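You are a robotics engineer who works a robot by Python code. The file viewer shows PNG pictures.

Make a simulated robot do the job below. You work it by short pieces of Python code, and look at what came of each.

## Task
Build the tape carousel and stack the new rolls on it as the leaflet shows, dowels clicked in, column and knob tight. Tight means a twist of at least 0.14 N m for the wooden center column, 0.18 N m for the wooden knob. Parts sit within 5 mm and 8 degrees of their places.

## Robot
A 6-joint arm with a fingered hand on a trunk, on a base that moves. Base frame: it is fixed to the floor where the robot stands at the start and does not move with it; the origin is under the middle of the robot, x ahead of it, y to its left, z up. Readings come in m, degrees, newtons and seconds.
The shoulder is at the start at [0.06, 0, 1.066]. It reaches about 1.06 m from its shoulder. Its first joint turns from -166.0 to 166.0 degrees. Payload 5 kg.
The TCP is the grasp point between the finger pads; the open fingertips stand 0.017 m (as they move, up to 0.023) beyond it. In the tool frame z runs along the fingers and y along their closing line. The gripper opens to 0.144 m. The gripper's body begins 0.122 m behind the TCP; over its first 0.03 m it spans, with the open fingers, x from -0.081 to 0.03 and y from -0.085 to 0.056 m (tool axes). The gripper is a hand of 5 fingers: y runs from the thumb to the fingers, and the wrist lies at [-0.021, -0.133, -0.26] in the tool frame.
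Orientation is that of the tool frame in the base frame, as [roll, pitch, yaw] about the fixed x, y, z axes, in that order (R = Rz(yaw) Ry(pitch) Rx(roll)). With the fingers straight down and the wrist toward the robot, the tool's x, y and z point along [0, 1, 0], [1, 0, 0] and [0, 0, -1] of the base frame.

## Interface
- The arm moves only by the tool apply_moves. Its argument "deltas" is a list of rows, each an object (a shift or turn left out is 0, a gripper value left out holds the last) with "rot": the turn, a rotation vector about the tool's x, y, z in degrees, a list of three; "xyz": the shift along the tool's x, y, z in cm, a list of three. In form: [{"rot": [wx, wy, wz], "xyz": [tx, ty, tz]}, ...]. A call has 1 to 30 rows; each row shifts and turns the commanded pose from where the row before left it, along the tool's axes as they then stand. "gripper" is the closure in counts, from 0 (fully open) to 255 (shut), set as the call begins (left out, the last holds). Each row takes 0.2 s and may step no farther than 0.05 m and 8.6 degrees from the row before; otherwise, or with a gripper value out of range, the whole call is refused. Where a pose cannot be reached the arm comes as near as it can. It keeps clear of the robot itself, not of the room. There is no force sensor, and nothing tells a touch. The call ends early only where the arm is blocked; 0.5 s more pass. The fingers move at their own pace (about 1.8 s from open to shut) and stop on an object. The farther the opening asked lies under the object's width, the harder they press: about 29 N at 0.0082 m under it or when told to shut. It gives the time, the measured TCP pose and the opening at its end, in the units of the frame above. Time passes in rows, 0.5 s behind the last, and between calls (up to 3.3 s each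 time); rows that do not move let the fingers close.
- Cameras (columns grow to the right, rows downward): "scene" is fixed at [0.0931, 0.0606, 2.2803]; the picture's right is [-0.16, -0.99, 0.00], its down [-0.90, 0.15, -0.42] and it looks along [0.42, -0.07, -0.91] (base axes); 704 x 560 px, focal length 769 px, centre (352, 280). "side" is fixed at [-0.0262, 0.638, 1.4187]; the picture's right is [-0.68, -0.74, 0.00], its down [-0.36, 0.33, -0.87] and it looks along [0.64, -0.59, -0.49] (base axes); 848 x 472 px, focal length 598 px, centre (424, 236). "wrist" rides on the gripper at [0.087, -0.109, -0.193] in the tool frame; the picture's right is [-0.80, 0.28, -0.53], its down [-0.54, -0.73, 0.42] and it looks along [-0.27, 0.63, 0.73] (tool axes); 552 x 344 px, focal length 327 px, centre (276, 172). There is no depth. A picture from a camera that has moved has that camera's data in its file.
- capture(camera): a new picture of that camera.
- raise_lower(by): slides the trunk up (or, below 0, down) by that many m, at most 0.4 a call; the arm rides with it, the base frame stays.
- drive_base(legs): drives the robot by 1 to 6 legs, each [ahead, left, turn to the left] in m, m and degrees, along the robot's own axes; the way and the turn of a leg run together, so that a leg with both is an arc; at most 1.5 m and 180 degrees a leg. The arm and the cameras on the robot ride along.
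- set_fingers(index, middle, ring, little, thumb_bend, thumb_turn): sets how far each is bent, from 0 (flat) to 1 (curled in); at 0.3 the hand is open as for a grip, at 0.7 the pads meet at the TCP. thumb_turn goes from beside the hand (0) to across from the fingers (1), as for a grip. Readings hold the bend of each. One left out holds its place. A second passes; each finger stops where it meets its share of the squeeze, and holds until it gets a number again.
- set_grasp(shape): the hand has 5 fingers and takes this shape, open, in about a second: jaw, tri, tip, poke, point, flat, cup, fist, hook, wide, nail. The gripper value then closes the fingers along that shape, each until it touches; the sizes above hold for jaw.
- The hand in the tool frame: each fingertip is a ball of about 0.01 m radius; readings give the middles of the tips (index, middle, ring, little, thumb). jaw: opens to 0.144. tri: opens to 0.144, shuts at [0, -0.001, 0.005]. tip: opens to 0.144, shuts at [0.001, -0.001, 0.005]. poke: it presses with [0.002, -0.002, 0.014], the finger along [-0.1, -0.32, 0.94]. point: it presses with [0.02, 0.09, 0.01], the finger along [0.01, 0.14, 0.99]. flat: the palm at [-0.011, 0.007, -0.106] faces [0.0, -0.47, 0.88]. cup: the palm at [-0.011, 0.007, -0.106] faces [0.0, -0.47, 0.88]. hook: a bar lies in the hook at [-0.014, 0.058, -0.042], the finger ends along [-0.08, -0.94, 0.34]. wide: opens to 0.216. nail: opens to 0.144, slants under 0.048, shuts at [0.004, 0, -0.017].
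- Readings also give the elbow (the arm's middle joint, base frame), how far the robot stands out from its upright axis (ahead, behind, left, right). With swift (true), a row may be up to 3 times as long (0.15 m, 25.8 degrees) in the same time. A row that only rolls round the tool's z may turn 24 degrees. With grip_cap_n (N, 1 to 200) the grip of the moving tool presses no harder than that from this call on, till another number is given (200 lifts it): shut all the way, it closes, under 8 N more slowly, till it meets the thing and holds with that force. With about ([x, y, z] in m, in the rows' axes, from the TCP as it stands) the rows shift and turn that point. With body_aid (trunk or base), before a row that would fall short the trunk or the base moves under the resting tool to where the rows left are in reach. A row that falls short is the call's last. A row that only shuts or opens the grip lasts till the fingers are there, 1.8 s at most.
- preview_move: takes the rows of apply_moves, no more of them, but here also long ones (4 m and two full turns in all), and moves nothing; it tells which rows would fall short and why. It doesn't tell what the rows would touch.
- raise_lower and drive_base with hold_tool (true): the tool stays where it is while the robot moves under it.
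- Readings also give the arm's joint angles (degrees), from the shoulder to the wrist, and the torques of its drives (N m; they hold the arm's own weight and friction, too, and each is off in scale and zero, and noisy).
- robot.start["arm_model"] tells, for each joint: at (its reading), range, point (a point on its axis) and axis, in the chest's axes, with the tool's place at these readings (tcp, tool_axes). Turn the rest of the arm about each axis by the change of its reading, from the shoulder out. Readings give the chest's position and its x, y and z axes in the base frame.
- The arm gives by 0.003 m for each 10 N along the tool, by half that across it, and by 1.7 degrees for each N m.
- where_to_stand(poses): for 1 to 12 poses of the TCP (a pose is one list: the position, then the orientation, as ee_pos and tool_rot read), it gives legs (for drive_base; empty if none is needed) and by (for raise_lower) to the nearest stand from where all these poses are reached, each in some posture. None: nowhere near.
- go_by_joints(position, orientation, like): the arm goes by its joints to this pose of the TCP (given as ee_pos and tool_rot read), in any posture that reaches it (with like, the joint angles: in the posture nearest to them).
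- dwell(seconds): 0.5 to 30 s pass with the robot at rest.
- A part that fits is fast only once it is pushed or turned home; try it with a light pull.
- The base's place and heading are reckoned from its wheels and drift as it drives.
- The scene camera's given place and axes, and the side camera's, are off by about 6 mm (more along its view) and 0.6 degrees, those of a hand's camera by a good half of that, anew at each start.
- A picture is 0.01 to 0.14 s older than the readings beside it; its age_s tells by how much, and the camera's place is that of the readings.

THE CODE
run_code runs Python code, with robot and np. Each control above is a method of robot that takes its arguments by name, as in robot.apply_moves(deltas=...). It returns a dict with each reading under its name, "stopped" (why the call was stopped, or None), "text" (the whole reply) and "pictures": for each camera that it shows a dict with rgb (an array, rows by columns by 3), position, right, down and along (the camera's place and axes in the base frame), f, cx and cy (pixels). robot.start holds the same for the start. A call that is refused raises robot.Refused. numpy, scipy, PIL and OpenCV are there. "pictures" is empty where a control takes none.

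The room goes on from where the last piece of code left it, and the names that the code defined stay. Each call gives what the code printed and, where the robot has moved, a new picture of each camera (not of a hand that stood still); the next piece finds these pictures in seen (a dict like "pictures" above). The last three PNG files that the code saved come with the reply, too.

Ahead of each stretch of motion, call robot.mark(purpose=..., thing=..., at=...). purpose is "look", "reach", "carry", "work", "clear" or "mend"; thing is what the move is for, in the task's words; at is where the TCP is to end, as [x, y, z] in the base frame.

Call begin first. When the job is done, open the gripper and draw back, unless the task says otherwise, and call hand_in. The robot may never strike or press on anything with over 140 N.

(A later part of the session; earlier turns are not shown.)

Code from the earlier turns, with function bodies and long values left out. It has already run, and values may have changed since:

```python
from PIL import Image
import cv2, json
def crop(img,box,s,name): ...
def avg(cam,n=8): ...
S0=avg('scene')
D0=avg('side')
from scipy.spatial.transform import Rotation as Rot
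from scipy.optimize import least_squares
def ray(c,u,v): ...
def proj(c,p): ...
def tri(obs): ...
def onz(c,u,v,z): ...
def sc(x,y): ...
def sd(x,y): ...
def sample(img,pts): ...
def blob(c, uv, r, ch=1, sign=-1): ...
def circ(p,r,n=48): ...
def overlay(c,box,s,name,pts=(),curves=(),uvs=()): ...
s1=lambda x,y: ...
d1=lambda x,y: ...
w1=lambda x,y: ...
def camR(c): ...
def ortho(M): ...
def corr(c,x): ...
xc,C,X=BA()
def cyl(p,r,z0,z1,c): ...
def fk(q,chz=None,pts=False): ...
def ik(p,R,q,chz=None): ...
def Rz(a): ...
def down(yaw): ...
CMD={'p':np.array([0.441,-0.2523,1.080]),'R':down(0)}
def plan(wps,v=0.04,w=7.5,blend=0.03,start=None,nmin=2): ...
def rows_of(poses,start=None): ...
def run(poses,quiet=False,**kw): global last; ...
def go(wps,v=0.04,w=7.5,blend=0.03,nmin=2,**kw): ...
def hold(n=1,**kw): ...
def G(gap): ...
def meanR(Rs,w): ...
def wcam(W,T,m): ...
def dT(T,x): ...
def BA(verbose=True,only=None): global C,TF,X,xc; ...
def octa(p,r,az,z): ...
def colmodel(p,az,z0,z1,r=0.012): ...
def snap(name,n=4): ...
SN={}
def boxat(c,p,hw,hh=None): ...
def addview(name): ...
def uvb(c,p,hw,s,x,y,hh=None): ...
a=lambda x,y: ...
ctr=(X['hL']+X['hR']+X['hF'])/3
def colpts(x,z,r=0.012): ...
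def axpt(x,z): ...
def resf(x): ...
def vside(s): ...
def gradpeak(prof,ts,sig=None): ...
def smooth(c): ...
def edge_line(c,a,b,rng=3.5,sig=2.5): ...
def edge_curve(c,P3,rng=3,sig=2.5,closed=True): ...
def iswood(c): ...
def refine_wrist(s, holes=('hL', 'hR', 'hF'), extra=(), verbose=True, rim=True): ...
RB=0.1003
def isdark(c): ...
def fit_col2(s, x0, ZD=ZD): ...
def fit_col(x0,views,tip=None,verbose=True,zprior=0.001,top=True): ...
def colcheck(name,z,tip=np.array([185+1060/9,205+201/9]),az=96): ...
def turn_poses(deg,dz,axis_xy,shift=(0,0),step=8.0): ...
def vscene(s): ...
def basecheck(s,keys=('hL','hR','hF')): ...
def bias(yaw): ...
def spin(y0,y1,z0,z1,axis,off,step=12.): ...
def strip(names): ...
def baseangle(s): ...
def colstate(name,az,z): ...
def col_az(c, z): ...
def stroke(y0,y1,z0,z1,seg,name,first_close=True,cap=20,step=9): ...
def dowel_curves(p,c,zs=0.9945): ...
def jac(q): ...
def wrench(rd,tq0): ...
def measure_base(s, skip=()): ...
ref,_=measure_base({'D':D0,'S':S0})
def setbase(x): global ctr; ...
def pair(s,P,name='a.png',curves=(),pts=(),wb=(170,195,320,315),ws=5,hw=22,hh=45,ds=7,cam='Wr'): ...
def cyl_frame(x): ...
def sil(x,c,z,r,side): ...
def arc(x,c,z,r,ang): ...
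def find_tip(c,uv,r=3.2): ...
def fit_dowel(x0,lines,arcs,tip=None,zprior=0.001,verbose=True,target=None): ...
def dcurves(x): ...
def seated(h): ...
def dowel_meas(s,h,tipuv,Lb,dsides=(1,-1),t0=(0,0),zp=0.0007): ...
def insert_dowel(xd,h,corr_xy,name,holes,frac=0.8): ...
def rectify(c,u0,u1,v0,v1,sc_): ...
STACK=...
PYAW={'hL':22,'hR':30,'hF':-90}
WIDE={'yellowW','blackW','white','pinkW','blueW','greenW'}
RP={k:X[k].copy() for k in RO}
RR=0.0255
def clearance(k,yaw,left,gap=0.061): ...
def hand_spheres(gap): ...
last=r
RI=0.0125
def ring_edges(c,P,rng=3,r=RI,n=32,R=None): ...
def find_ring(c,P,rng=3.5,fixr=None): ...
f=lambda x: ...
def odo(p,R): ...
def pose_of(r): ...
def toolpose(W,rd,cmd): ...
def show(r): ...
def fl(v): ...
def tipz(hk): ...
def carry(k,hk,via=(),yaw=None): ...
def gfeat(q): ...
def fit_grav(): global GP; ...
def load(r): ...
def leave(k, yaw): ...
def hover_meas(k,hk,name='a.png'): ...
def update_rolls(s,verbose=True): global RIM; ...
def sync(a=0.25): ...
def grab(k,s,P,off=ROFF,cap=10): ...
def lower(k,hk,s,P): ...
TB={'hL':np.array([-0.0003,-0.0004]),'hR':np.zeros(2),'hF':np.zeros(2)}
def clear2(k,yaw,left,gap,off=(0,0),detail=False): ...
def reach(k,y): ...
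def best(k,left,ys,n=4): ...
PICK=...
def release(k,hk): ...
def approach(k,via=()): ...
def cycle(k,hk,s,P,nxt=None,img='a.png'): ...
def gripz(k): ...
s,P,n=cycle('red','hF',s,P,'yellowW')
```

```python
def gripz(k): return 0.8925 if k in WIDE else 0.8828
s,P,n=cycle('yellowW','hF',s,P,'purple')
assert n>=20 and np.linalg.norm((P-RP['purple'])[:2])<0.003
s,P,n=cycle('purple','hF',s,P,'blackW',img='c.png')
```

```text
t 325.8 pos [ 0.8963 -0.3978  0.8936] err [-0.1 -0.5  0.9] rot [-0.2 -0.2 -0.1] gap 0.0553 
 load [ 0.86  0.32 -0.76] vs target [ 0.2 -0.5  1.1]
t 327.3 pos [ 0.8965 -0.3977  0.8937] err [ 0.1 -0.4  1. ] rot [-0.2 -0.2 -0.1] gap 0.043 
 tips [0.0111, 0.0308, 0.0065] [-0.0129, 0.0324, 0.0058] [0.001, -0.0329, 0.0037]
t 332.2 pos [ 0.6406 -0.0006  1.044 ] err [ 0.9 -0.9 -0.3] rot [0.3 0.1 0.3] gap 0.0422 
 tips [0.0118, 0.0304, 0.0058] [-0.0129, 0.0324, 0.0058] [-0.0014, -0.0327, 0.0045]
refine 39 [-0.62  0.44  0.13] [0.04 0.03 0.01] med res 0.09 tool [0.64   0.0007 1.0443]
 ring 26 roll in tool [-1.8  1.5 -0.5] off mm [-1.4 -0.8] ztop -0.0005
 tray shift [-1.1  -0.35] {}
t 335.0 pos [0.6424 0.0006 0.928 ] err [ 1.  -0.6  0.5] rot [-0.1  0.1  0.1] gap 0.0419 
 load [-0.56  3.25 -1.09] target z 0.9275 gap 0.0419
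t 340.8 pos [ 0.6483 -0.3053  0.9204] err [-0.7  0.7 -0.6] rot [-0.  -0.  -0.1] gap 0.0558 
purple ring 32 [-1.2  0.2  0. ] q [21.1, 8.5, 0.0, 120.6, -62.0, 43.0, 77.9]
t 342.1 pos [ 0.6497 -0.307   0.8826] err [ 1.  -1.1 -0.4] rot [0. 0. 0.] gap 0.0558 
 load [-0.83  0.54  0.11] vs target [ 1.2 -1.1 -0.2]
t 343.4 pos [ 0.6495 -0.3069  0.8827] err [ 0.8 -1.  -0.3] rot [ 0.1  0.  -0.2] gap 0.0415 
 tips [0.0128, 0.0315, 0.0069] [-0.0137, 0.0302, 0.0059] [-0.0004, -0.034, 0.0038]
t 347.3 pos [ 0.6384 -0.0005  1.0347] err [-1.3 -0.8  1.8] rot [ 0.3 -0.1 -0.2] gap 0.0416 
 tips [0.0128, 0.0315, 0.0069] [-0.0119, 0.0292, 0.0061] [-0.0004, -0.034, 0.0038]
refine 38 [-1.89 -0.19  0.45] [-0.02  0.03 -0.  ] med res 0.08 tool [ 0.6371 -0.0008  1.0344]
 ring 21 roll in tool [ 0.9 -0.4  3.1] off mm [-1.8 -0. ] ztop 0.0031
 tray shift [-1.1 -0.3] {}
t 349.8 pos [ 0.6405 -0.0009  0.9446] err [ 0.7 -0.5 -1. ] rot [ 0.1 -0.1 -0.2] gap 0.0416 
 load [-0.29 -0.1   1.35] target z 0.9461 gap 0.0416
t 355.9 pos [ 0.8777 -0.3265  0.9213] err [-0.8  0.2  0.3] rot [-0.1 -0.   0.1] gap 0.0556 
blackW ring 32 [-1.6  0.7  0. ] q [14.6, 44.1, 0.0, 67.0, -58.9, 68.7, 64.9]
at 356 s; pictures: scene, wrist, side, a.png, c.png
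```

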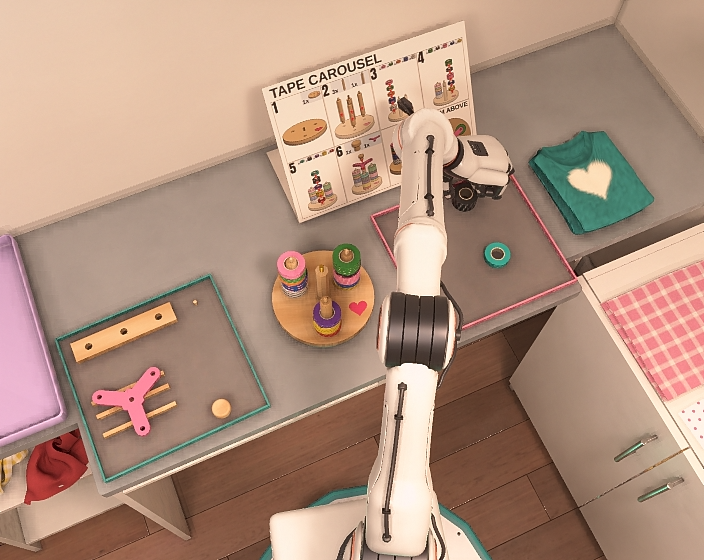

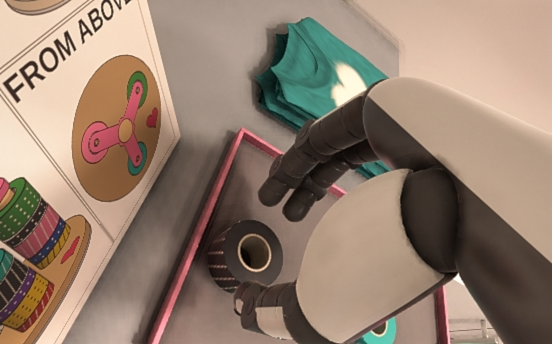

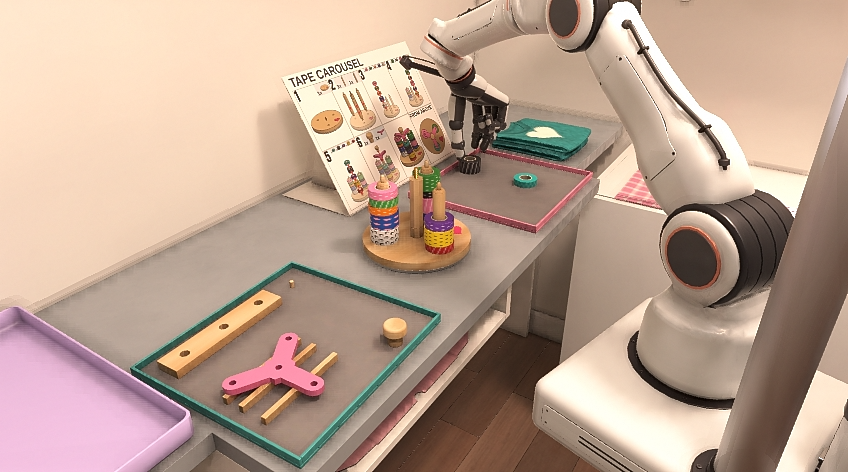

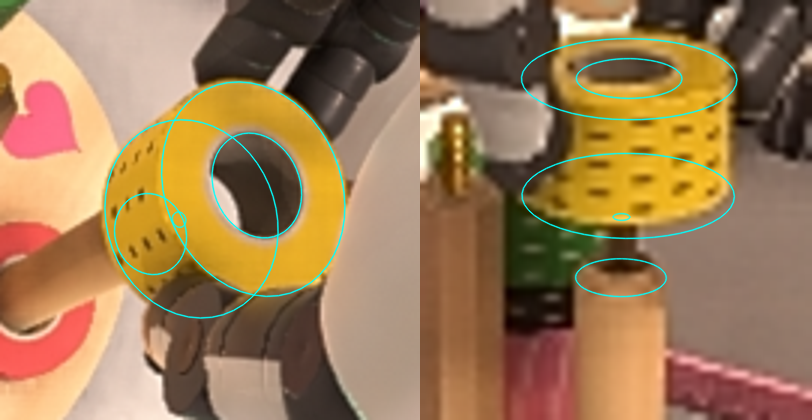

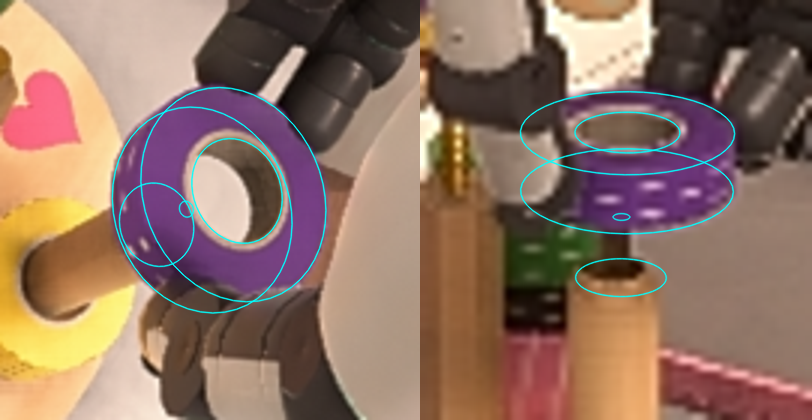

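```python
for nm in['T0','pk_red','pk_yellowW','pk_purple','pk_blackW']:
    now,n_=measure_base(SN[nm],skip=('hR','hL','hF'));print(nm,((now-ref)[:2]*1000).round(2),n_,'heart',np.array(blob(vscene(SN[nm]),(358,308.5),11,ch=1)).round(2))
ims=[]
for nm in['pk_yellowW','pk_purple','pk_blackW']:
    overlay(vside(SN[nm]),(365,155,460,260),4,'_t.png',pts=[tipz(k) for k in STACK]+[ctr+[0,0,.135]]);A=np.array(Image.open('_t.png'))
    overlay(vscene(SN[nm]),(275,240,370,345),4,'_t.png',pts=[tipz(k) for k in STACK]+[ctr+[0,0,.135]]);ims.append(np.vstack([A,np.array(Image.open('_t.png'))]))
import os;os.remove('_t.png');Image.fromarray(np.hstack(ims)).save('a.png')
```

```text
T0 [0.13 0.29] 29 heart [358.24 307.55]
pk_red [0.13 0.1 ] 27 heart [358.01 307.35]
pk_yellowW [0.11 0.28] 26 heart [358.37 307.46]
pk_purple [-2.44  2.52] 17 heart [357.77 307.65]
pk_blackW [0.63 0.15] 19 heart [357.11 307.67]
at 356 s; pictures: a.png
```

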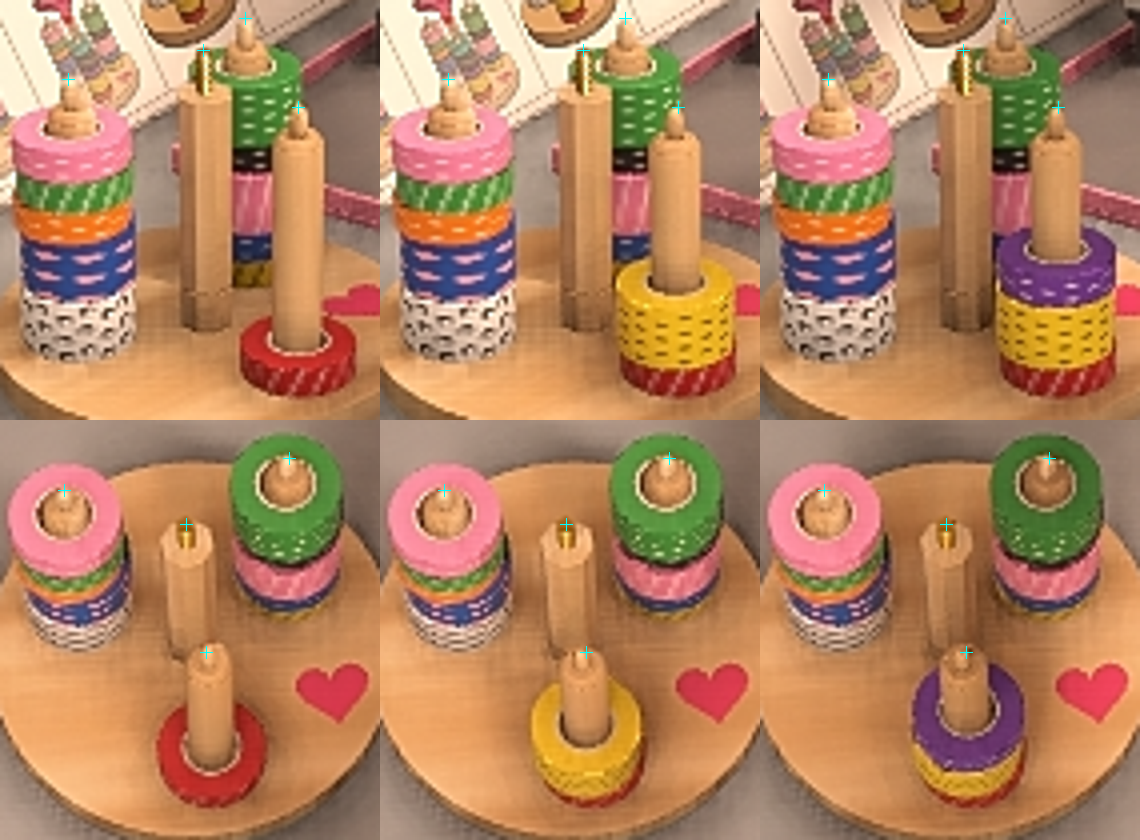

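```python
def heart(c,uv,r=14):
    u,v=int(uv[0]),int(uv[1]);im=c['rgb'][v-r:v+r,u-r:u+r].astype(float);k=im[...,1]/im[...,0]
    lo,hi=np.percentile(k,3),np.median(k[k>0.55]);w=np.clip((hi-k)/(hi-lo)*1.4-0.2,0,1)*(im[...,0]>130)*(im[...,2]>0.85*im[...,1]*(k<0.5))
    yy,xx=np.mgrid[v-r:v+r,u-r:u+r]+.5;w*=np.hypot(xx-uv[0],yy-uv[1])<12;return np.array([(w*xx).sum(),(w*yy).sum()])/w.sum()
def rimfit(s):
    E=[]
    for c in(vscene(s),):
        P3=circ(ctr,RB,160)
        for i,u,n,g,a,b in edge_curve(c,P3,rng=2.5):
            az=np.degrees(np.arctan2(*(P3[i]-ctr)[1::-1]))
            if (abs(az)<12 or 75<abs(az)<115) and g>10:E.append((c,P3[i]-ctr,u,n))
    c=vside(s);P3=circ(ctr,RB,160)
    for i,u,n,g,a,b in edge_curve(c,P3,rng=2.5):
        az=np.degrees(np.arctan2(*(P3[i]-ctr)[1::-1]))%360
        if (45<az<58 or 215<az<265) and g>10:E.append((c,P3[i]-ctr,u,n))
    o=least_squares(lambda x:[(proj(c,np.r_[x,ctr[2]]+P)-u)@n for c,P,u,n in E],ctr[:2],loss='soft_l1',f_scale=.3,x_scale=.001);return o.x,len(E)
def basepose(s):
    c,n=rimfit(s);hp=onz(C['S'],*heart(vscene(s),(358,309)),ctr[2])[:2];return c,np.degrees(np.arctan2(*(hp-c)[::-1])),n
c0,a0,_=basepose({'S':S0,'D':D0})
for nm in['A3','A1','T0','pk_blueW','pk_greenN','pk_yellowW','pk_purple','pk_blackW']:
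    c_,a_,n_=basepose(SN[nm]);print(nm,((c_-c0)*1000).round(2),round(a_-a0,2),n_)
```

```text
A3 [ 0.57 -0.1 ] -0.07 74
A1 [ 0.58 -0.07] -0.15 74
T0 [ 0.63 -0.08] -0.16 74
pk_blueW [ 0.62 -0.09] -0.12 74
pk_greenN [ 0.58 -0.12] -0.16 74
pk_yellowW [ 0.65 -0.04] -0.21 74
pk_purple [ 0.62 -0.08] -0.24 74
pk_blackW [ 0.6  -0.09] -0.15 74
at 356 s; pictures: none, as the robot has not moved
```

```python
TB['hF']=np.array([0.0003,0.0008])
s=SN['pk_blackW'];P,n=find_ring(s['Wc'],RP['blackW'],rng=5)
s,P,n=cycle('blackW','hF',s,P,'teal')
assert n>=20 and np.linalg.norm((P-RP['teal'])[:2])<0.003
grab('teal',s,P);carry('teal','hF');s,P,n=hover_meas('teal','hF','c.png')
assert n>=14 and np.linalg.norm((P-X['hF'])[:2])<0.006
lower('teal','hF',s,P)
s=snap('teal_down',2)
```

```text
t 357.1 pos [ 0.8771 -0.3263  0.8926] err [-0.7  0.1  0. ] rot [-0.1 -0.   0.1] gap 0.0556 
 load [-0.1   0.24  0.75] vs target [-0.5  0.1  0.1]
t 358.6 pos [ 0.877  -0.3264  0.8925] err [-0.8 -0.  -0.1] rot [-0.1 -0.   0.1] gap 0.0431 
 tips [0.0131, 0.0296, 0.0065] [-0.0119, 0.03, 0.0052] [0.0, -0.0354, 0.004]
t 362.9 pos [ 0.6408 -0.0003  1.043 ] err [ 1.1 -0.6 -0.3] rot [ 0.1 -0.1  0. ] gap 0.0424 
 tips [0.0119, 0.0298, 0.006] [-0.0119, 0.03, 0.0052] [0.0001, -0.0341, 0.004]
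refine 32 [-0.81  0.54  0.27] [0.04 0.03 0.01] med res 0.06 tool [0.6391 0.0004 1.0428]
 ring 25 roll in tool [ 0.4 -0.6 -1.5] off mm [-0.4  1.3] ztop -0.0015
 tray shift [-1.1 -0.3] {}
t 365.1 pos [ 0.6403 -0.001   0.971 ] err [ 0.2 -0.8 -0.7] rot [ 0.1 -0.1  0. ] gap 0.0424 
 load [0.36 0.19 0.59] target z 0.9715 gap 0.0424
t 370.6 pos [ 0.7404 -0.3645  0.9223] err [ 2.9 -2.4  1.3] rot [-0.  -0.3  0. ] gap 0.0561 
teal ring 32 [1.  0.5 0. ] q [21.9, 24.7, 0.0, 98.0, -59.7, 52.9, 73.8]
t 371.9 pos [ 0.7367 -0.362   0.8836] err [-0.8 -0.5  0.9] rot [-0.1 -0.2  0. ] gap 0.0561 
 load [ 0.38 -0.27  0.01] vs target [-1.2 -0.1  0.8]
 lowered 0.882
t 373.2 pos [ 0.7368 -0.3622  0.8824] err [-0.7 -0.7  1.1] rot [ 0.1 -0.2  0. ] gap 0.0415 
 tips [0.0124, 0.03, 0.0056] [-0.0122, 0.0304, 0.0056] [-0.0002, -0.0364, 0.0054]
t 377.5 pos [0.6375 0.002  1.0341] err [-2.2  1.7  1.5] rot [-0.   0.2 -0.1] gap 0.0428 
 tips [0.0124, 0.03, 0.0056] [-0.012, 0.031, 0.0059] [0.0008, -0.034, 0.0036]
refine 35 [-0.74  0.06  0.64] [-0.    0.02  0.  ] med res 0.07 tool [0.6369 0.0021 1.0345]
 ring 21 roll in tool [ 0.  -1.   2.8] off mm [-2.9  3.3] ztop 0.0028
t 379.3 pos [ 0.6405 -0.0017  0.9902] err [-0.5 -0.8  0.1] rot [-0.   0.2 -0.1] gap 0.0428 
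 load [-0.72  0.08  0.92] target z 0.9908 gap 0.0428
at 379 s; pictures: scene, wrist, side, a.png, c.png
```

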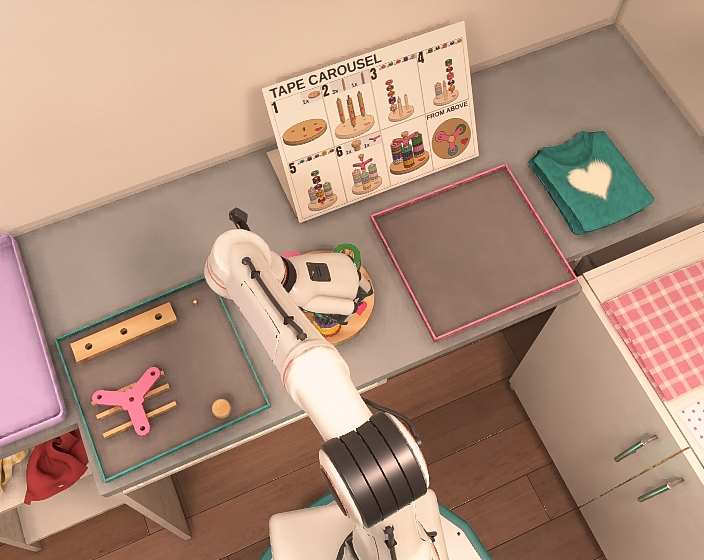

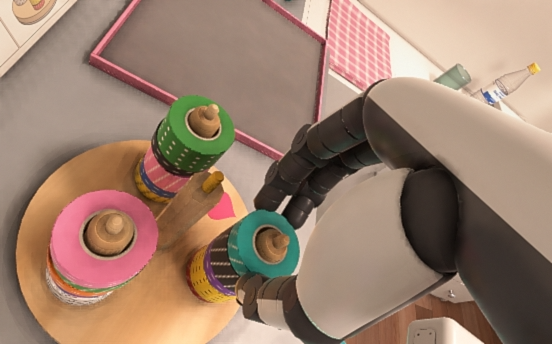

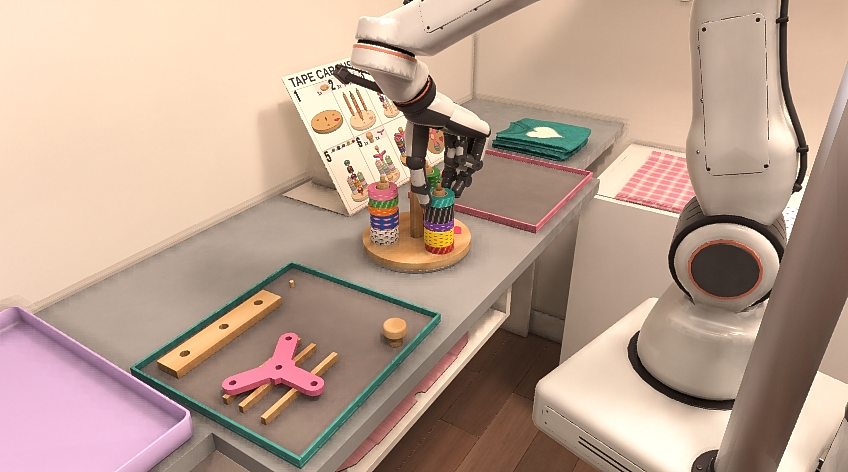

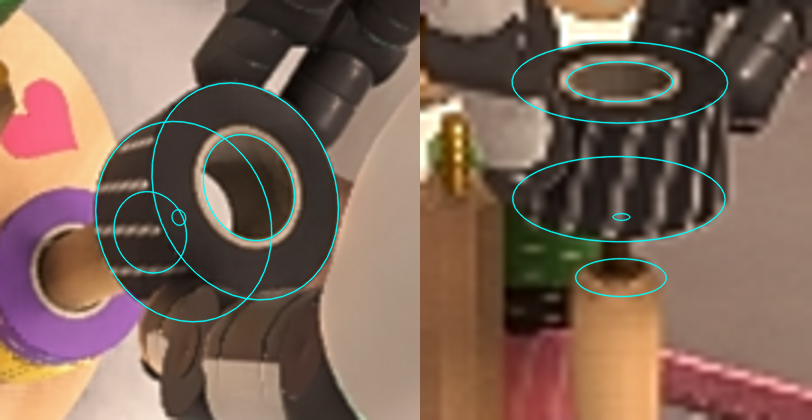

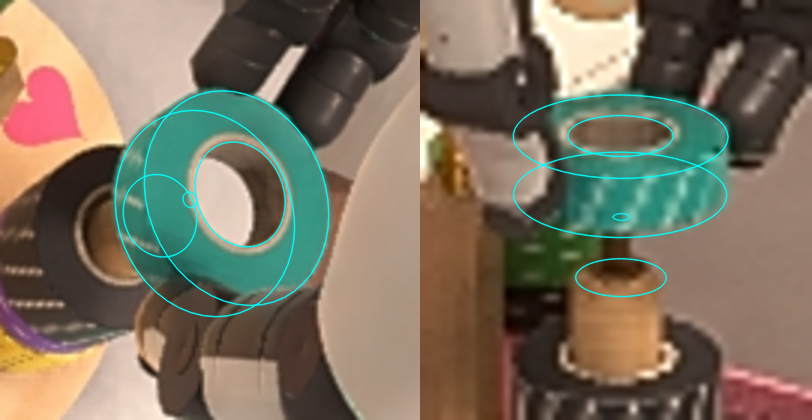

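```python
def topview(c,cen,z,half=0.1,res=0.0002):
    n=int(2*half/res);a=(np.arange(n)+.5)*res-half;Y,Xx=np.meshgrid(-a,-a)
    P=np.stack([cen[0]+Xx,cen[1]+Y,z+0*Xx],-1);q=proj(c,P.reshape(-1,3)).reshape(n,n,2).astype(np.float32)-.5
    return cv2.remap(c['rgb'],q[...,0],q[...,1],cv2.INTER_CUBIC)
spc=X['sp_c'];print([X[k].round(4) for k in('sp_c','sp1','sp2','sp3')],[np.degrees(np.arctan2(*(X[k]-spc)[1::-1])).round(1) for k in('sp1','sp2','sp3')])
# rail ends (top face), scene and side
ends={'r3L':(sc(294,902),sd(573,873)),'r3R':(sc(655,740),sd(862,614)),'r2L':(sc(259,808),sd(484,826)),'r2R':(sc(617,652),sd(777,578)),'r1L':(sc(236,741),sd(420,790))}
u3=(X['sp3']-spc);u3[2]=0;u3/=np.linalg.norm(u3);v3=np.array([-u3[1],u3[0],0])
for k,(a,b) in ends.items():
    p_,e=tri([(C['S'],a),(C['D'],b)]);print(k,p_.round(4),'along sp3',((p_-spc)@u3).round(4),'across',((p_-spc)@v3).round(4),e)
A=topview(C['S'],spc,0.887,0.1,0.0003);B=topview(C['D'],spc,0.887,0.1,0.0003)
for im in(A,B):
    for g in range(0,667,33): im[g,::4]=(0,255,255);im[::4,g]=(0,255,255)
Image.fromarray(np.hstack([A,B])).save('a.png')
overlay(C['D'],(215,325,345,430),9,'b.png',curves=[circ(X[k],0.014) for k in('sp1','sp2','sp3')]+[circ(X[k]-[0,0,.009],0.014) for k in('sp1','sp3')]+[circ(spc,0.022)]+[circ(X[k],.0048) for k in('sp_c','sp1','sp2','sp3')])
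```

```text
[array([0.5484, 0.3785, 0.887 ]), array([0.5623, 0.4368, 0.8873]), array([0.5919, 0.3372, 0.887 ]), array([0.4908, 0.3615, 0.8872])] [np.float64(76.6), np.float64(-43.5), np.float64(-163.5)]
r3L [0.4926 0.4341 0.8762] along sp3 0.0378 across -0.0691 [array([0.1, 0.1]), array([-0.2, -0. ])]
r3R [0.532  0.3007 0.8761] along sp3 0.0378 across 0.0699 [array([0.1, 0.1]), array([-0.1, -0. ])]
r2L [0.5292 0.445  0.8764] along sp3 -0.0004 across -0.0692 [array([0.4, 0.3]), array([-0.7, -0.2])]
r2R [0.5677 0.3121 0.8768] along sp3 0.0003 across 0.0691 [array([0.1, 0.1]), array([-0.2, -0.1])]
r1L [0.556  0.4527 0.8772] along sp3 -0.0282 across -0.069 [array([0.3, 0.2]), array([-0.4, -0.1])]
at 379 s; pictures: a.png, b.png
```

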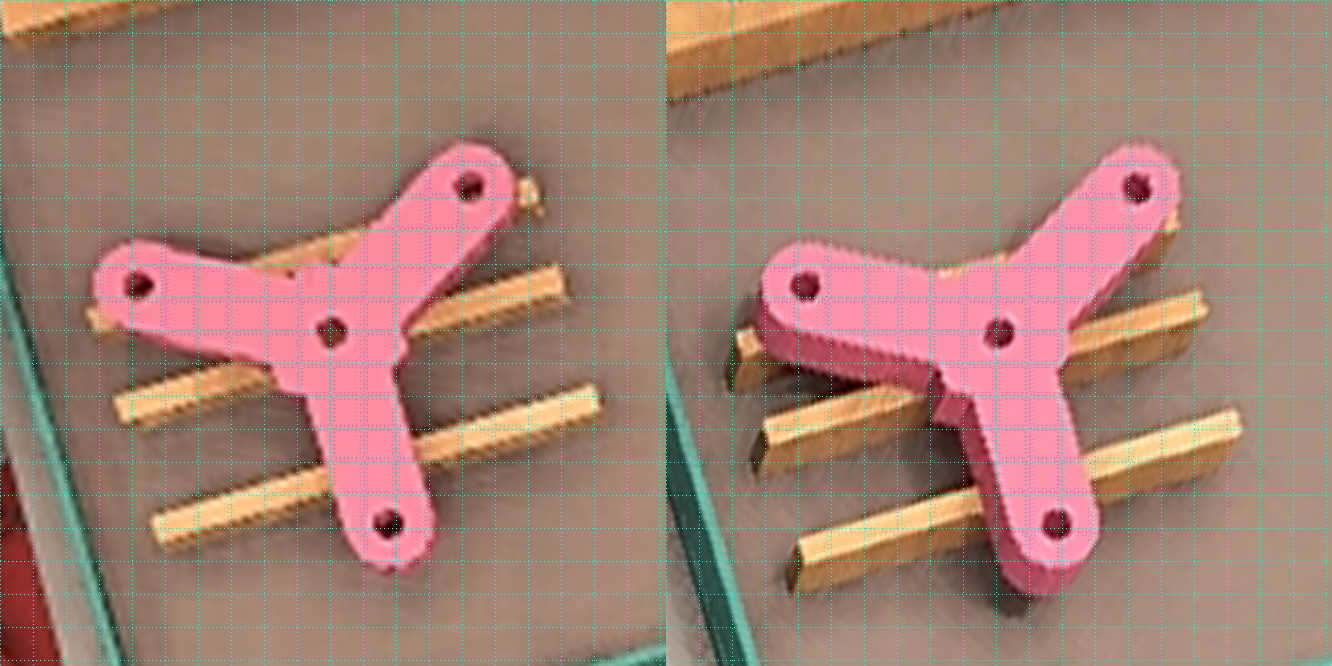

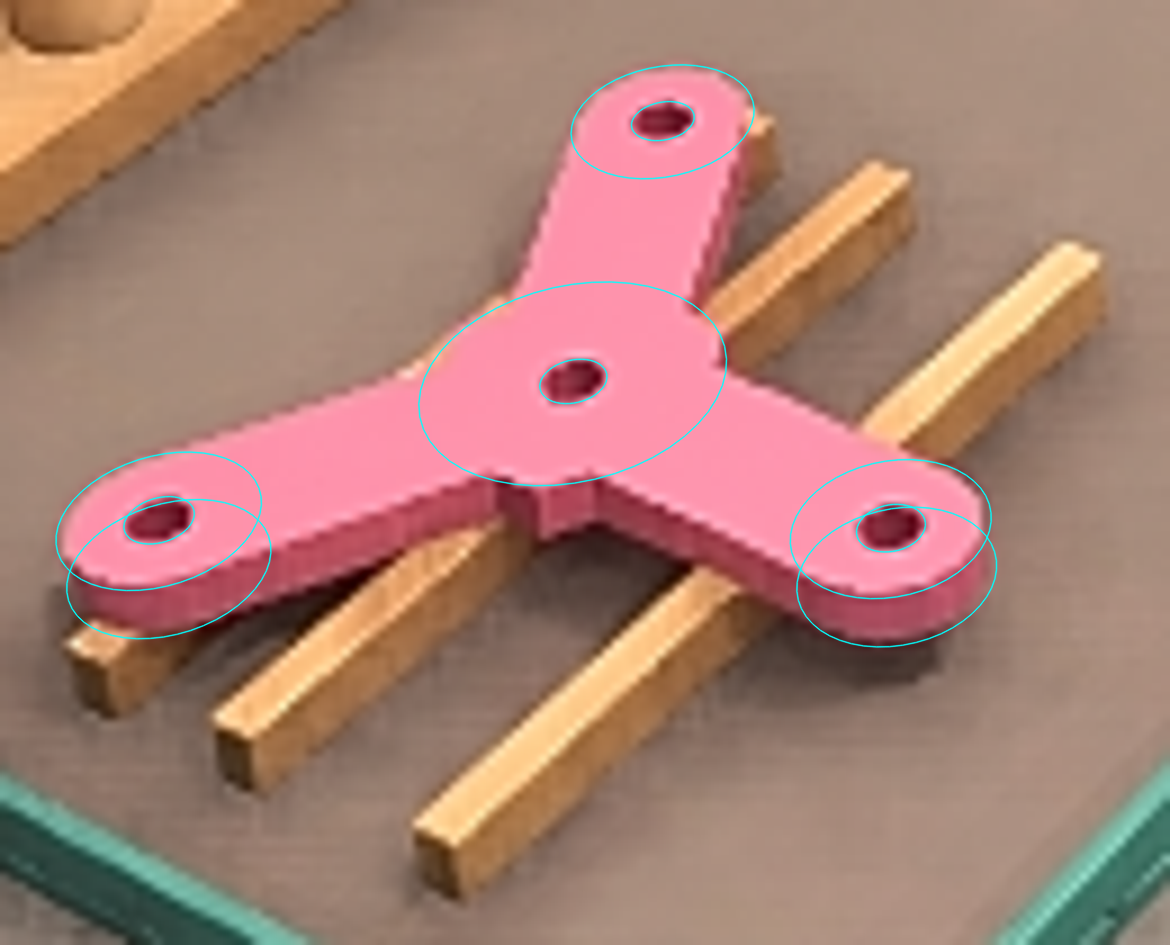

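```python
SPY=-73.5;gs=spc+u3*0.0235;gs[2]=0.888
q=np.array(last['joint angles'])
for p_,y_ in[([0.64,0,1.07],-85),([0.56,0.25,1.05],-78),(gs+[0,0,.08],SPY),(gs,SPY)]:
    q,e=ik(np.array(p_),down(y_),q);print(q.round(),round(e,5))
assert e<1e-4 and abs(q[5])<155
release('teal','hF')
r=go([(np.r_[CMD['p'][:2],1.06],None),([0.615,0.09,1.07],down(-82))],blend=0.02);sync()
robot.mark(purpose='reach',thing='pink top',at=fl(gs))
r=robot.set_grasp(shape='tip');last=r;print(r['fingertips'],r['finger_gap'])
r=go([([gs[0],gs[1],1.0],down(SPY)),([gs[0],gs[1],0.917],None)],blend=0.04,gripper=G(0.041));sync();print(r['fingertips'])
s=snap('SP0');c=s['Wc'];tp=s['T'][0]+np.array(last['fingertips'])@s['T'][1].T
overlay(c,(60,130,340,344),4,'a.png',curves=[circ(X[k],.0048) for k in('sp_c','sp1','sp2','sp3')],pts=[np.r_[a[:2],0.883] for a in tp[[0,4]]])
```

```text
[-21.   2.   0. 106. -67. 102.  81.] 0.0
[-51.  13.   0.  95. -68. 119.  92.] 0.0
[-62.  29.   0.  85. -63. 115. 101.] 0.0
[-62.  34.   0.  89. -58. 103. 111.] 0.0
t 382.4 pos [0.6148 0.0914 1.0699] err [-0.2  1.4 -0.1] rot [-0.4 -0.2 -0.5] gap 0.0566 
[[0.0012, 0.08, 0.0048], [-0.0113, -0.005, -0.0651], [-0.0359, -0.0093, -0.078], [-0.0524, -0.0123, -0.088], [0.001, -0.0813, 0.0023]] 0.1398
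t 386.1 pos [0.5253 0.3728 0.9155] err [-0.6  0.9 -1.5] rot [-0.2  0.   0.1] gap 0.0425 
[[0.0011, 0.03, 0.0048], [-0.0122, -0.0052, -0.0671], [-0.0344, -0.0102, -0.0796], [-0.0505, -0.0112, -0.0881], [0.0, -0.0312, 0.0047]]
at 386 s; pictures: scene, wrist, side, a.png
```

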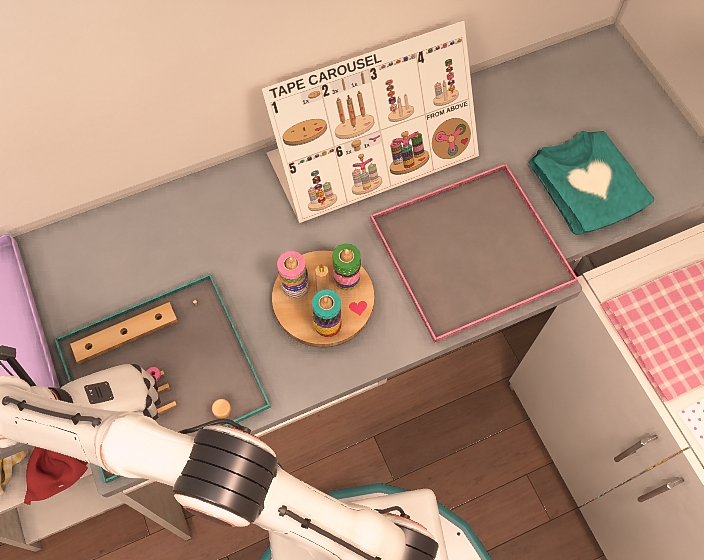

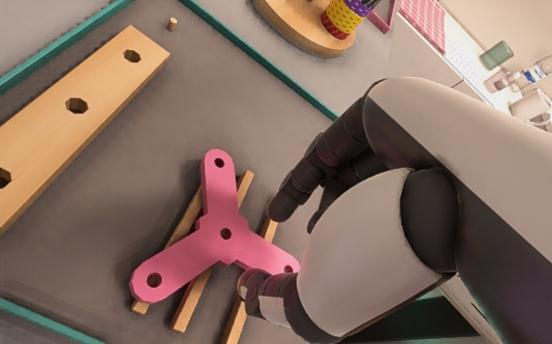

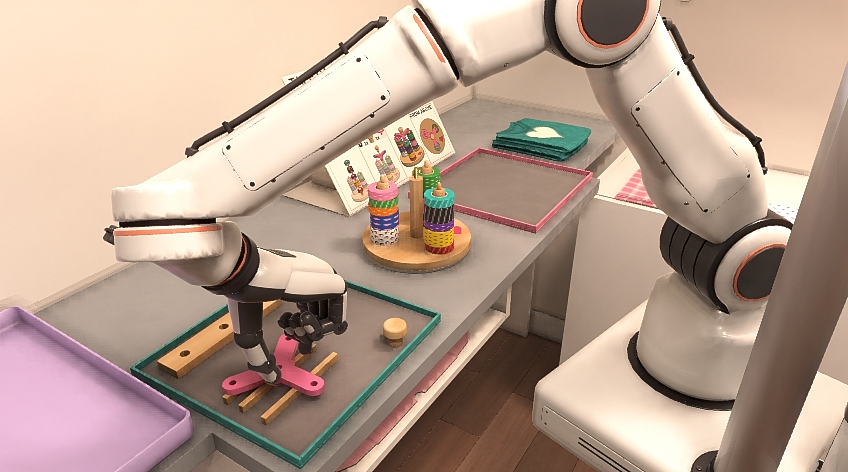

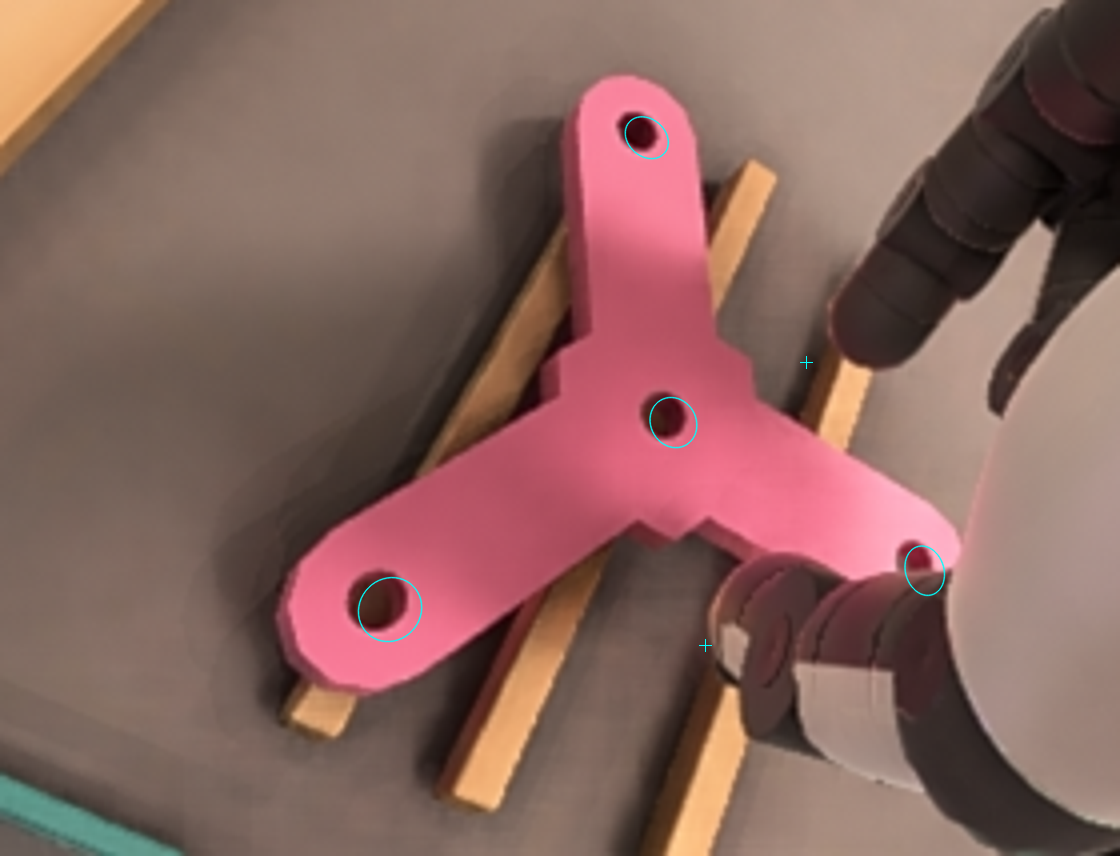

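```python
RS=0.0045
SPL={'c':np.zeros(3),'1':0.06*np.array([np.cos(np.radians(-120)),np.sin(np.radians(-120)),0]),'2':0.06*np.array([np.cos(np.radians(120)),np.sin(np.radians(120)),0]),'3':np.array([0.06,0,0])}
def sp_R(x): return Rot.from_rotvec([x[3],x[4],0]).as_matrix()@Rz(x[5])
def hole_edges(c,P,R,rng=3,n=20):
    P3=P+circ([0,0,0],RS,n)@R.T;out=[]
    for i,u,nn,g,a,b in edge_curve(c,P3,rng=rng):
        cq=proj(c,P);ins,o_=(b,a) if nn@(u-cq)<0 else (a,b)
        if o_[0]>140 and o_[1]<0.72*o_[0] and o_[2]>o_[1]*0.98 and np.abs(ins-o_).sum()>70 and g>12: out.append((circ([0,0,0],RS,n)[i],u,nn))
    return out
xs0=np.r_[spc,0,0,196.5];x=np.zeros(6);x[:3]=[-0.0018,0,0]
for it in range(4):
    c=wcam(s['W'],dT(s['T'],x),xc[12:18]);E=[(spc+sp_R(xs0)@(SPL[k]+l),u,nn) for k in SPL for l,u,nn in hole_edges(c,spc+sp_R(xs0)@SPL[k],sp_R(xs0))]
    P3=np.array([e[0] for e in E]);U=np.array([e[1] for e in E]);N=np.array([e[2] for e in E])
    o=least_squares(lambda x:np.r_[((proj(wcam(s['W'],dT(s['T'],x),xc[12:18]),P3)-U)*N).sum(1)/.3,x/np.array([.002,.002,.0007,.002,.002,.004])],x,loss='soft_l1',x_scale=.001);x=o.x
print(len(E),(x[:3]*1000).round(1),np.degrees(x[3:]).round(2),np.median(np.abs(o.fun[:-6]*.3)).round(2));s['Tr']=dT(s['T'],x);xsp=x.copy()
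print('tool',s['Tr'][0].round(4),'goal',gs.round(4))
sw=SN['teal_down'];cw=refine_wrist(sw,holes=())
TP_=[tipz(k) for k in STACK]+[ctr+[0,0,.135]]
overlay(cw,(90,85,310,270),4,'a.png',curves=[circ(p_,.002) for p_ in TP_]+[circ(p_-[0,0,.012],.004) for p_ in TP_[:3]])
overlay(vside(s),(370,152,455,202),12,'b.png',pts=TP_)
overlay(vscene(s),(278,243,362,315),11,'c.png',pts=TP_)
```

```text
72 [-2.  -0.1  0.6] [-0.07  0.01  0.03] 0.12
tool [0.5235 0.3728 0.9157] goal [0.5259 0.3719 0.888 ]
refine 29 [-0.38  0.31 -0.47] [0.02 0.04 0.01] med res 0.08 tool [ 0.6402 -0.0009  0.9899]
at 386 s; pictures: a.png, b.png, c.png
```

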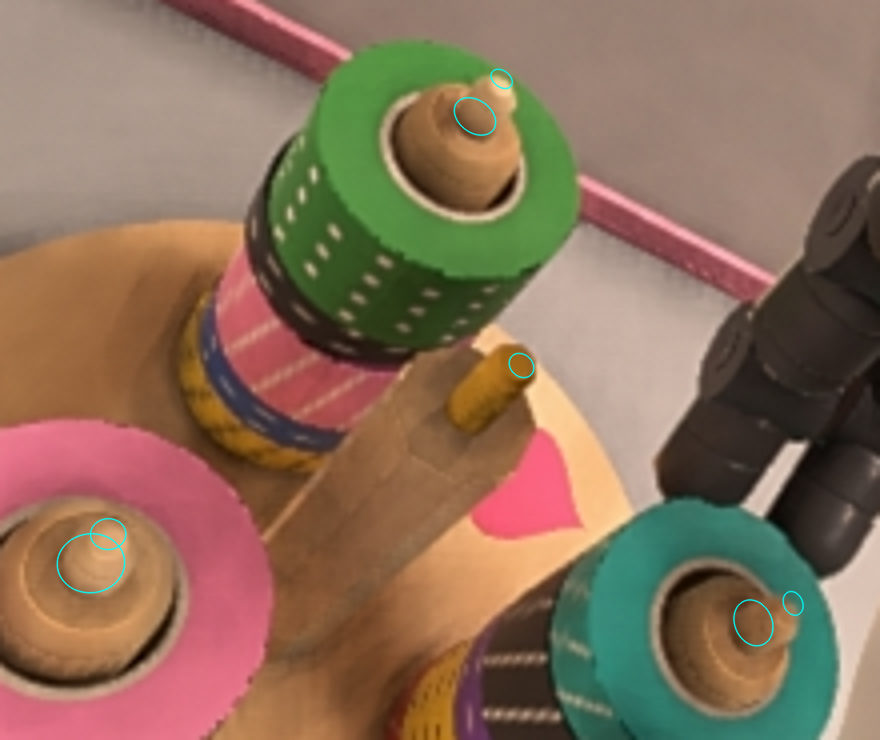

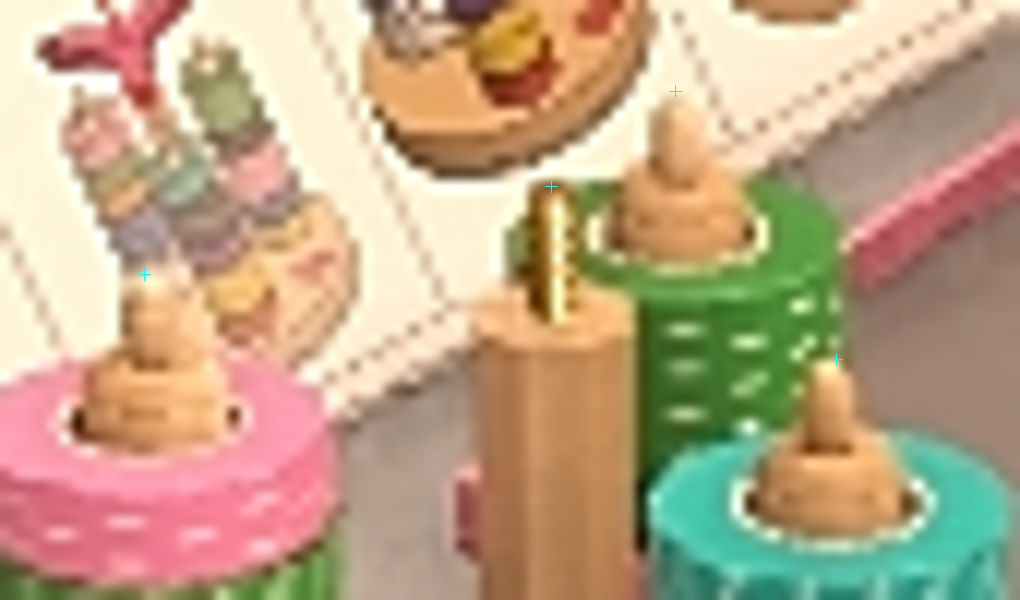

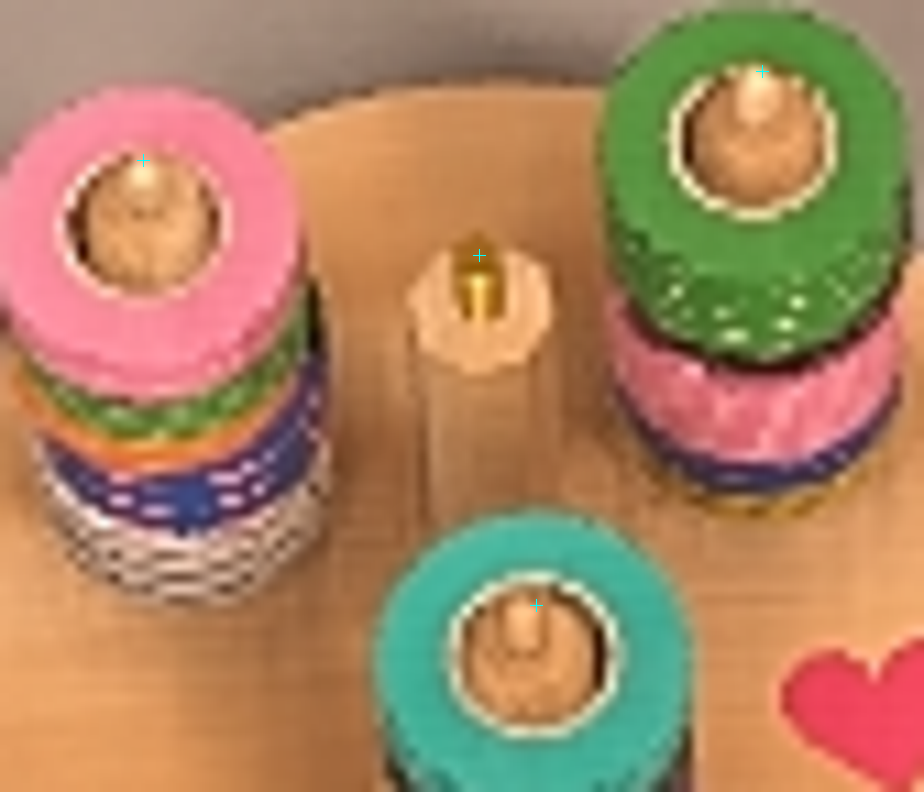

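```python
TIPS={}
for k,w_,d_,s_ in[('hL',(108,541),(150,290),(143,172)),('hR',(502,88),(675,103),(759,82)),('hF',(786,617),(828,368),(524,610)),('c',(516,362),(551,190),(478,257))]:
    TIPS[k],e=tri([(cw,(90+w_[0]/4,85+w_[1]/4)),(C['D'],(370+d_[0]/12,152+d_[1]/12)),(C['S'],(278+s_[0]/11,243+s_[1]/11))]);print(k,((TIPS[k]-(X[k] if k!='c' else ctr))*1000).round(1),e)
p=CMD['p'].copy();R=CMD['R'];g=gs+[0.0018,0,0];d=g-(0.6*p+0.4*s['T'][0])
r=run([(p+[d[0],d[1],d[2]*t],R) for t in(0.15,0.45,0.75,0.92,1)]);w=load(r);print(w)
s=snap('SP1',3);tp=s['T'][0]+np.array(last['fingertips'])@s['T'][1].T
overlay(s['Wc'],(130,140,330,340),4,'b.png',curves=[circ(X[k],.0045) for k in('sp_c','sp1','sp2','sp3')],pts=tp[[0,4]])
assert np.abs(w[:3]).max()<4
r=hold(1,gripper=255,grip_cap_n=20);print(r['fingertips'][0],r['fingertips'][4])
assert 0.02<r['finger_gap']<0.036
robot.mark(purpose='carry',thing='pink top',at=fl([ctr[0]-0.0235,ctr[1],1.006]))
p=CMD['p'].copy();r=run([(p+[0,0,z],R) for z in(0.004,0.012,0.022,0.03)]);print(load(r))
def fit_spider(s,x0,cams=None,keys='c12',verbose=True,prior=(.003,.003,.001,.05,.05,3)):
    x=np.array(x0,float)
    for it in range(4):
        E=[(c,SPL[k]+l,u,nn) for c,ks in cams for k in ks for l,u,nn in hole_edges(c,x[:3]+sp_R(x)@SPL[k],sp_R(x),rng=(4.5 if it==0 else 2.5) if c['f']<400 else 2.2,n=20 if c['f']<400 else 10)]
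        o=least_squares(lambda y:np.r_[[(proj(c,y[:3]+sp_R(y)@l)-u)@nn/(.25 if c['f']<400 else .4) for c,l,u,nn in E],(y-x0)/np.array(prior)],x,loss='soft_l1',x_scale=[.001]*3+[.01,.01,1]);x=o.x
    if verbose:print('spider',len(E),x[:3].round(4),'tilt',np.degrees(x[3:5]).round(2),'az',x[5].round(2),'res',np.median(np.abs(o.fun[:-6]*.25)).round(2))
    return x
def spcurves(x): return [x[:3]+(SPL[k]+circ([0,0,0],RS))@sp_R(x).T for k in SPL]
s=snap('SP2',3);s['Tr']=dT(s['T'],xsp);c=s['Wr']=wcam(s['W'],s['Tr'],xc[12:18]);T=s['Tr']
x=fit_spider(s,np.r_[spc+[0,0,T[0][2]-0.888],0,0,196.5],[(c,'c12')]);print('centre in tool',T[1].T@(x[:3]-T[0]))
pair(s,x[:3],curves=spcurves(x),wb=(100,120,330,340),ws=3,hw=65,hh=50,ds=5)
```

```text
hL [ -0.8   0.1 124.8] [array([0.5, 0.5]), array([-0.1,  0. ]), array([ 0.1, -0.1])]
hR [ -1.1   0.8 125.8] [array([-0.2,  0.2]), array([ 0.1, -0.1]), array([-0. , -0.1])]
hF [ -0.3   2.1 126.2] [array([ 0.3, -0.4]), array([-0.1,  0.1]), array([-0. ,  0.1])]
c [  0.4  -0.1 134.3] [array([0.3, 0.7]), array([-0.1,  0. ]), array([ 0.2, -0.2])]
t 387.4 pos [0.5284 0.3719 0.8885] err [ 0.6  0.4 -0.1] rot [-0.2  0.1  0.1] gap 0.0425 
[-0.33  0.38  0.76  0.   -0.02  0.02]
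t 389.3 pos [0.5284 0.3722 0.8888] err [0.6 0.7 0.2] rot [-0.1  0.2  0.1] gap 0.0225 
[0.001, 0.0199, 0.0048] [0.0, -0.0209, 0.0043]
t 390.5 pos [0.5279 0.3724 0.9189] err [0.1 0.9 0.3] rot [-0.1  0.1  0.1] gap 0.0213 
[ 0.17 -0.11  0.63 -0.02  0.   -0.03]
spider 60 [0.5486 0.3804 0.9175] tilt [0.79 0.65] az 197.71 res 0.11
centre in tool [ 0.02430289 -0.00082584  0.0012006 ]
at 391 s; pictures: scene, wrist, side, b.png, a.png
```

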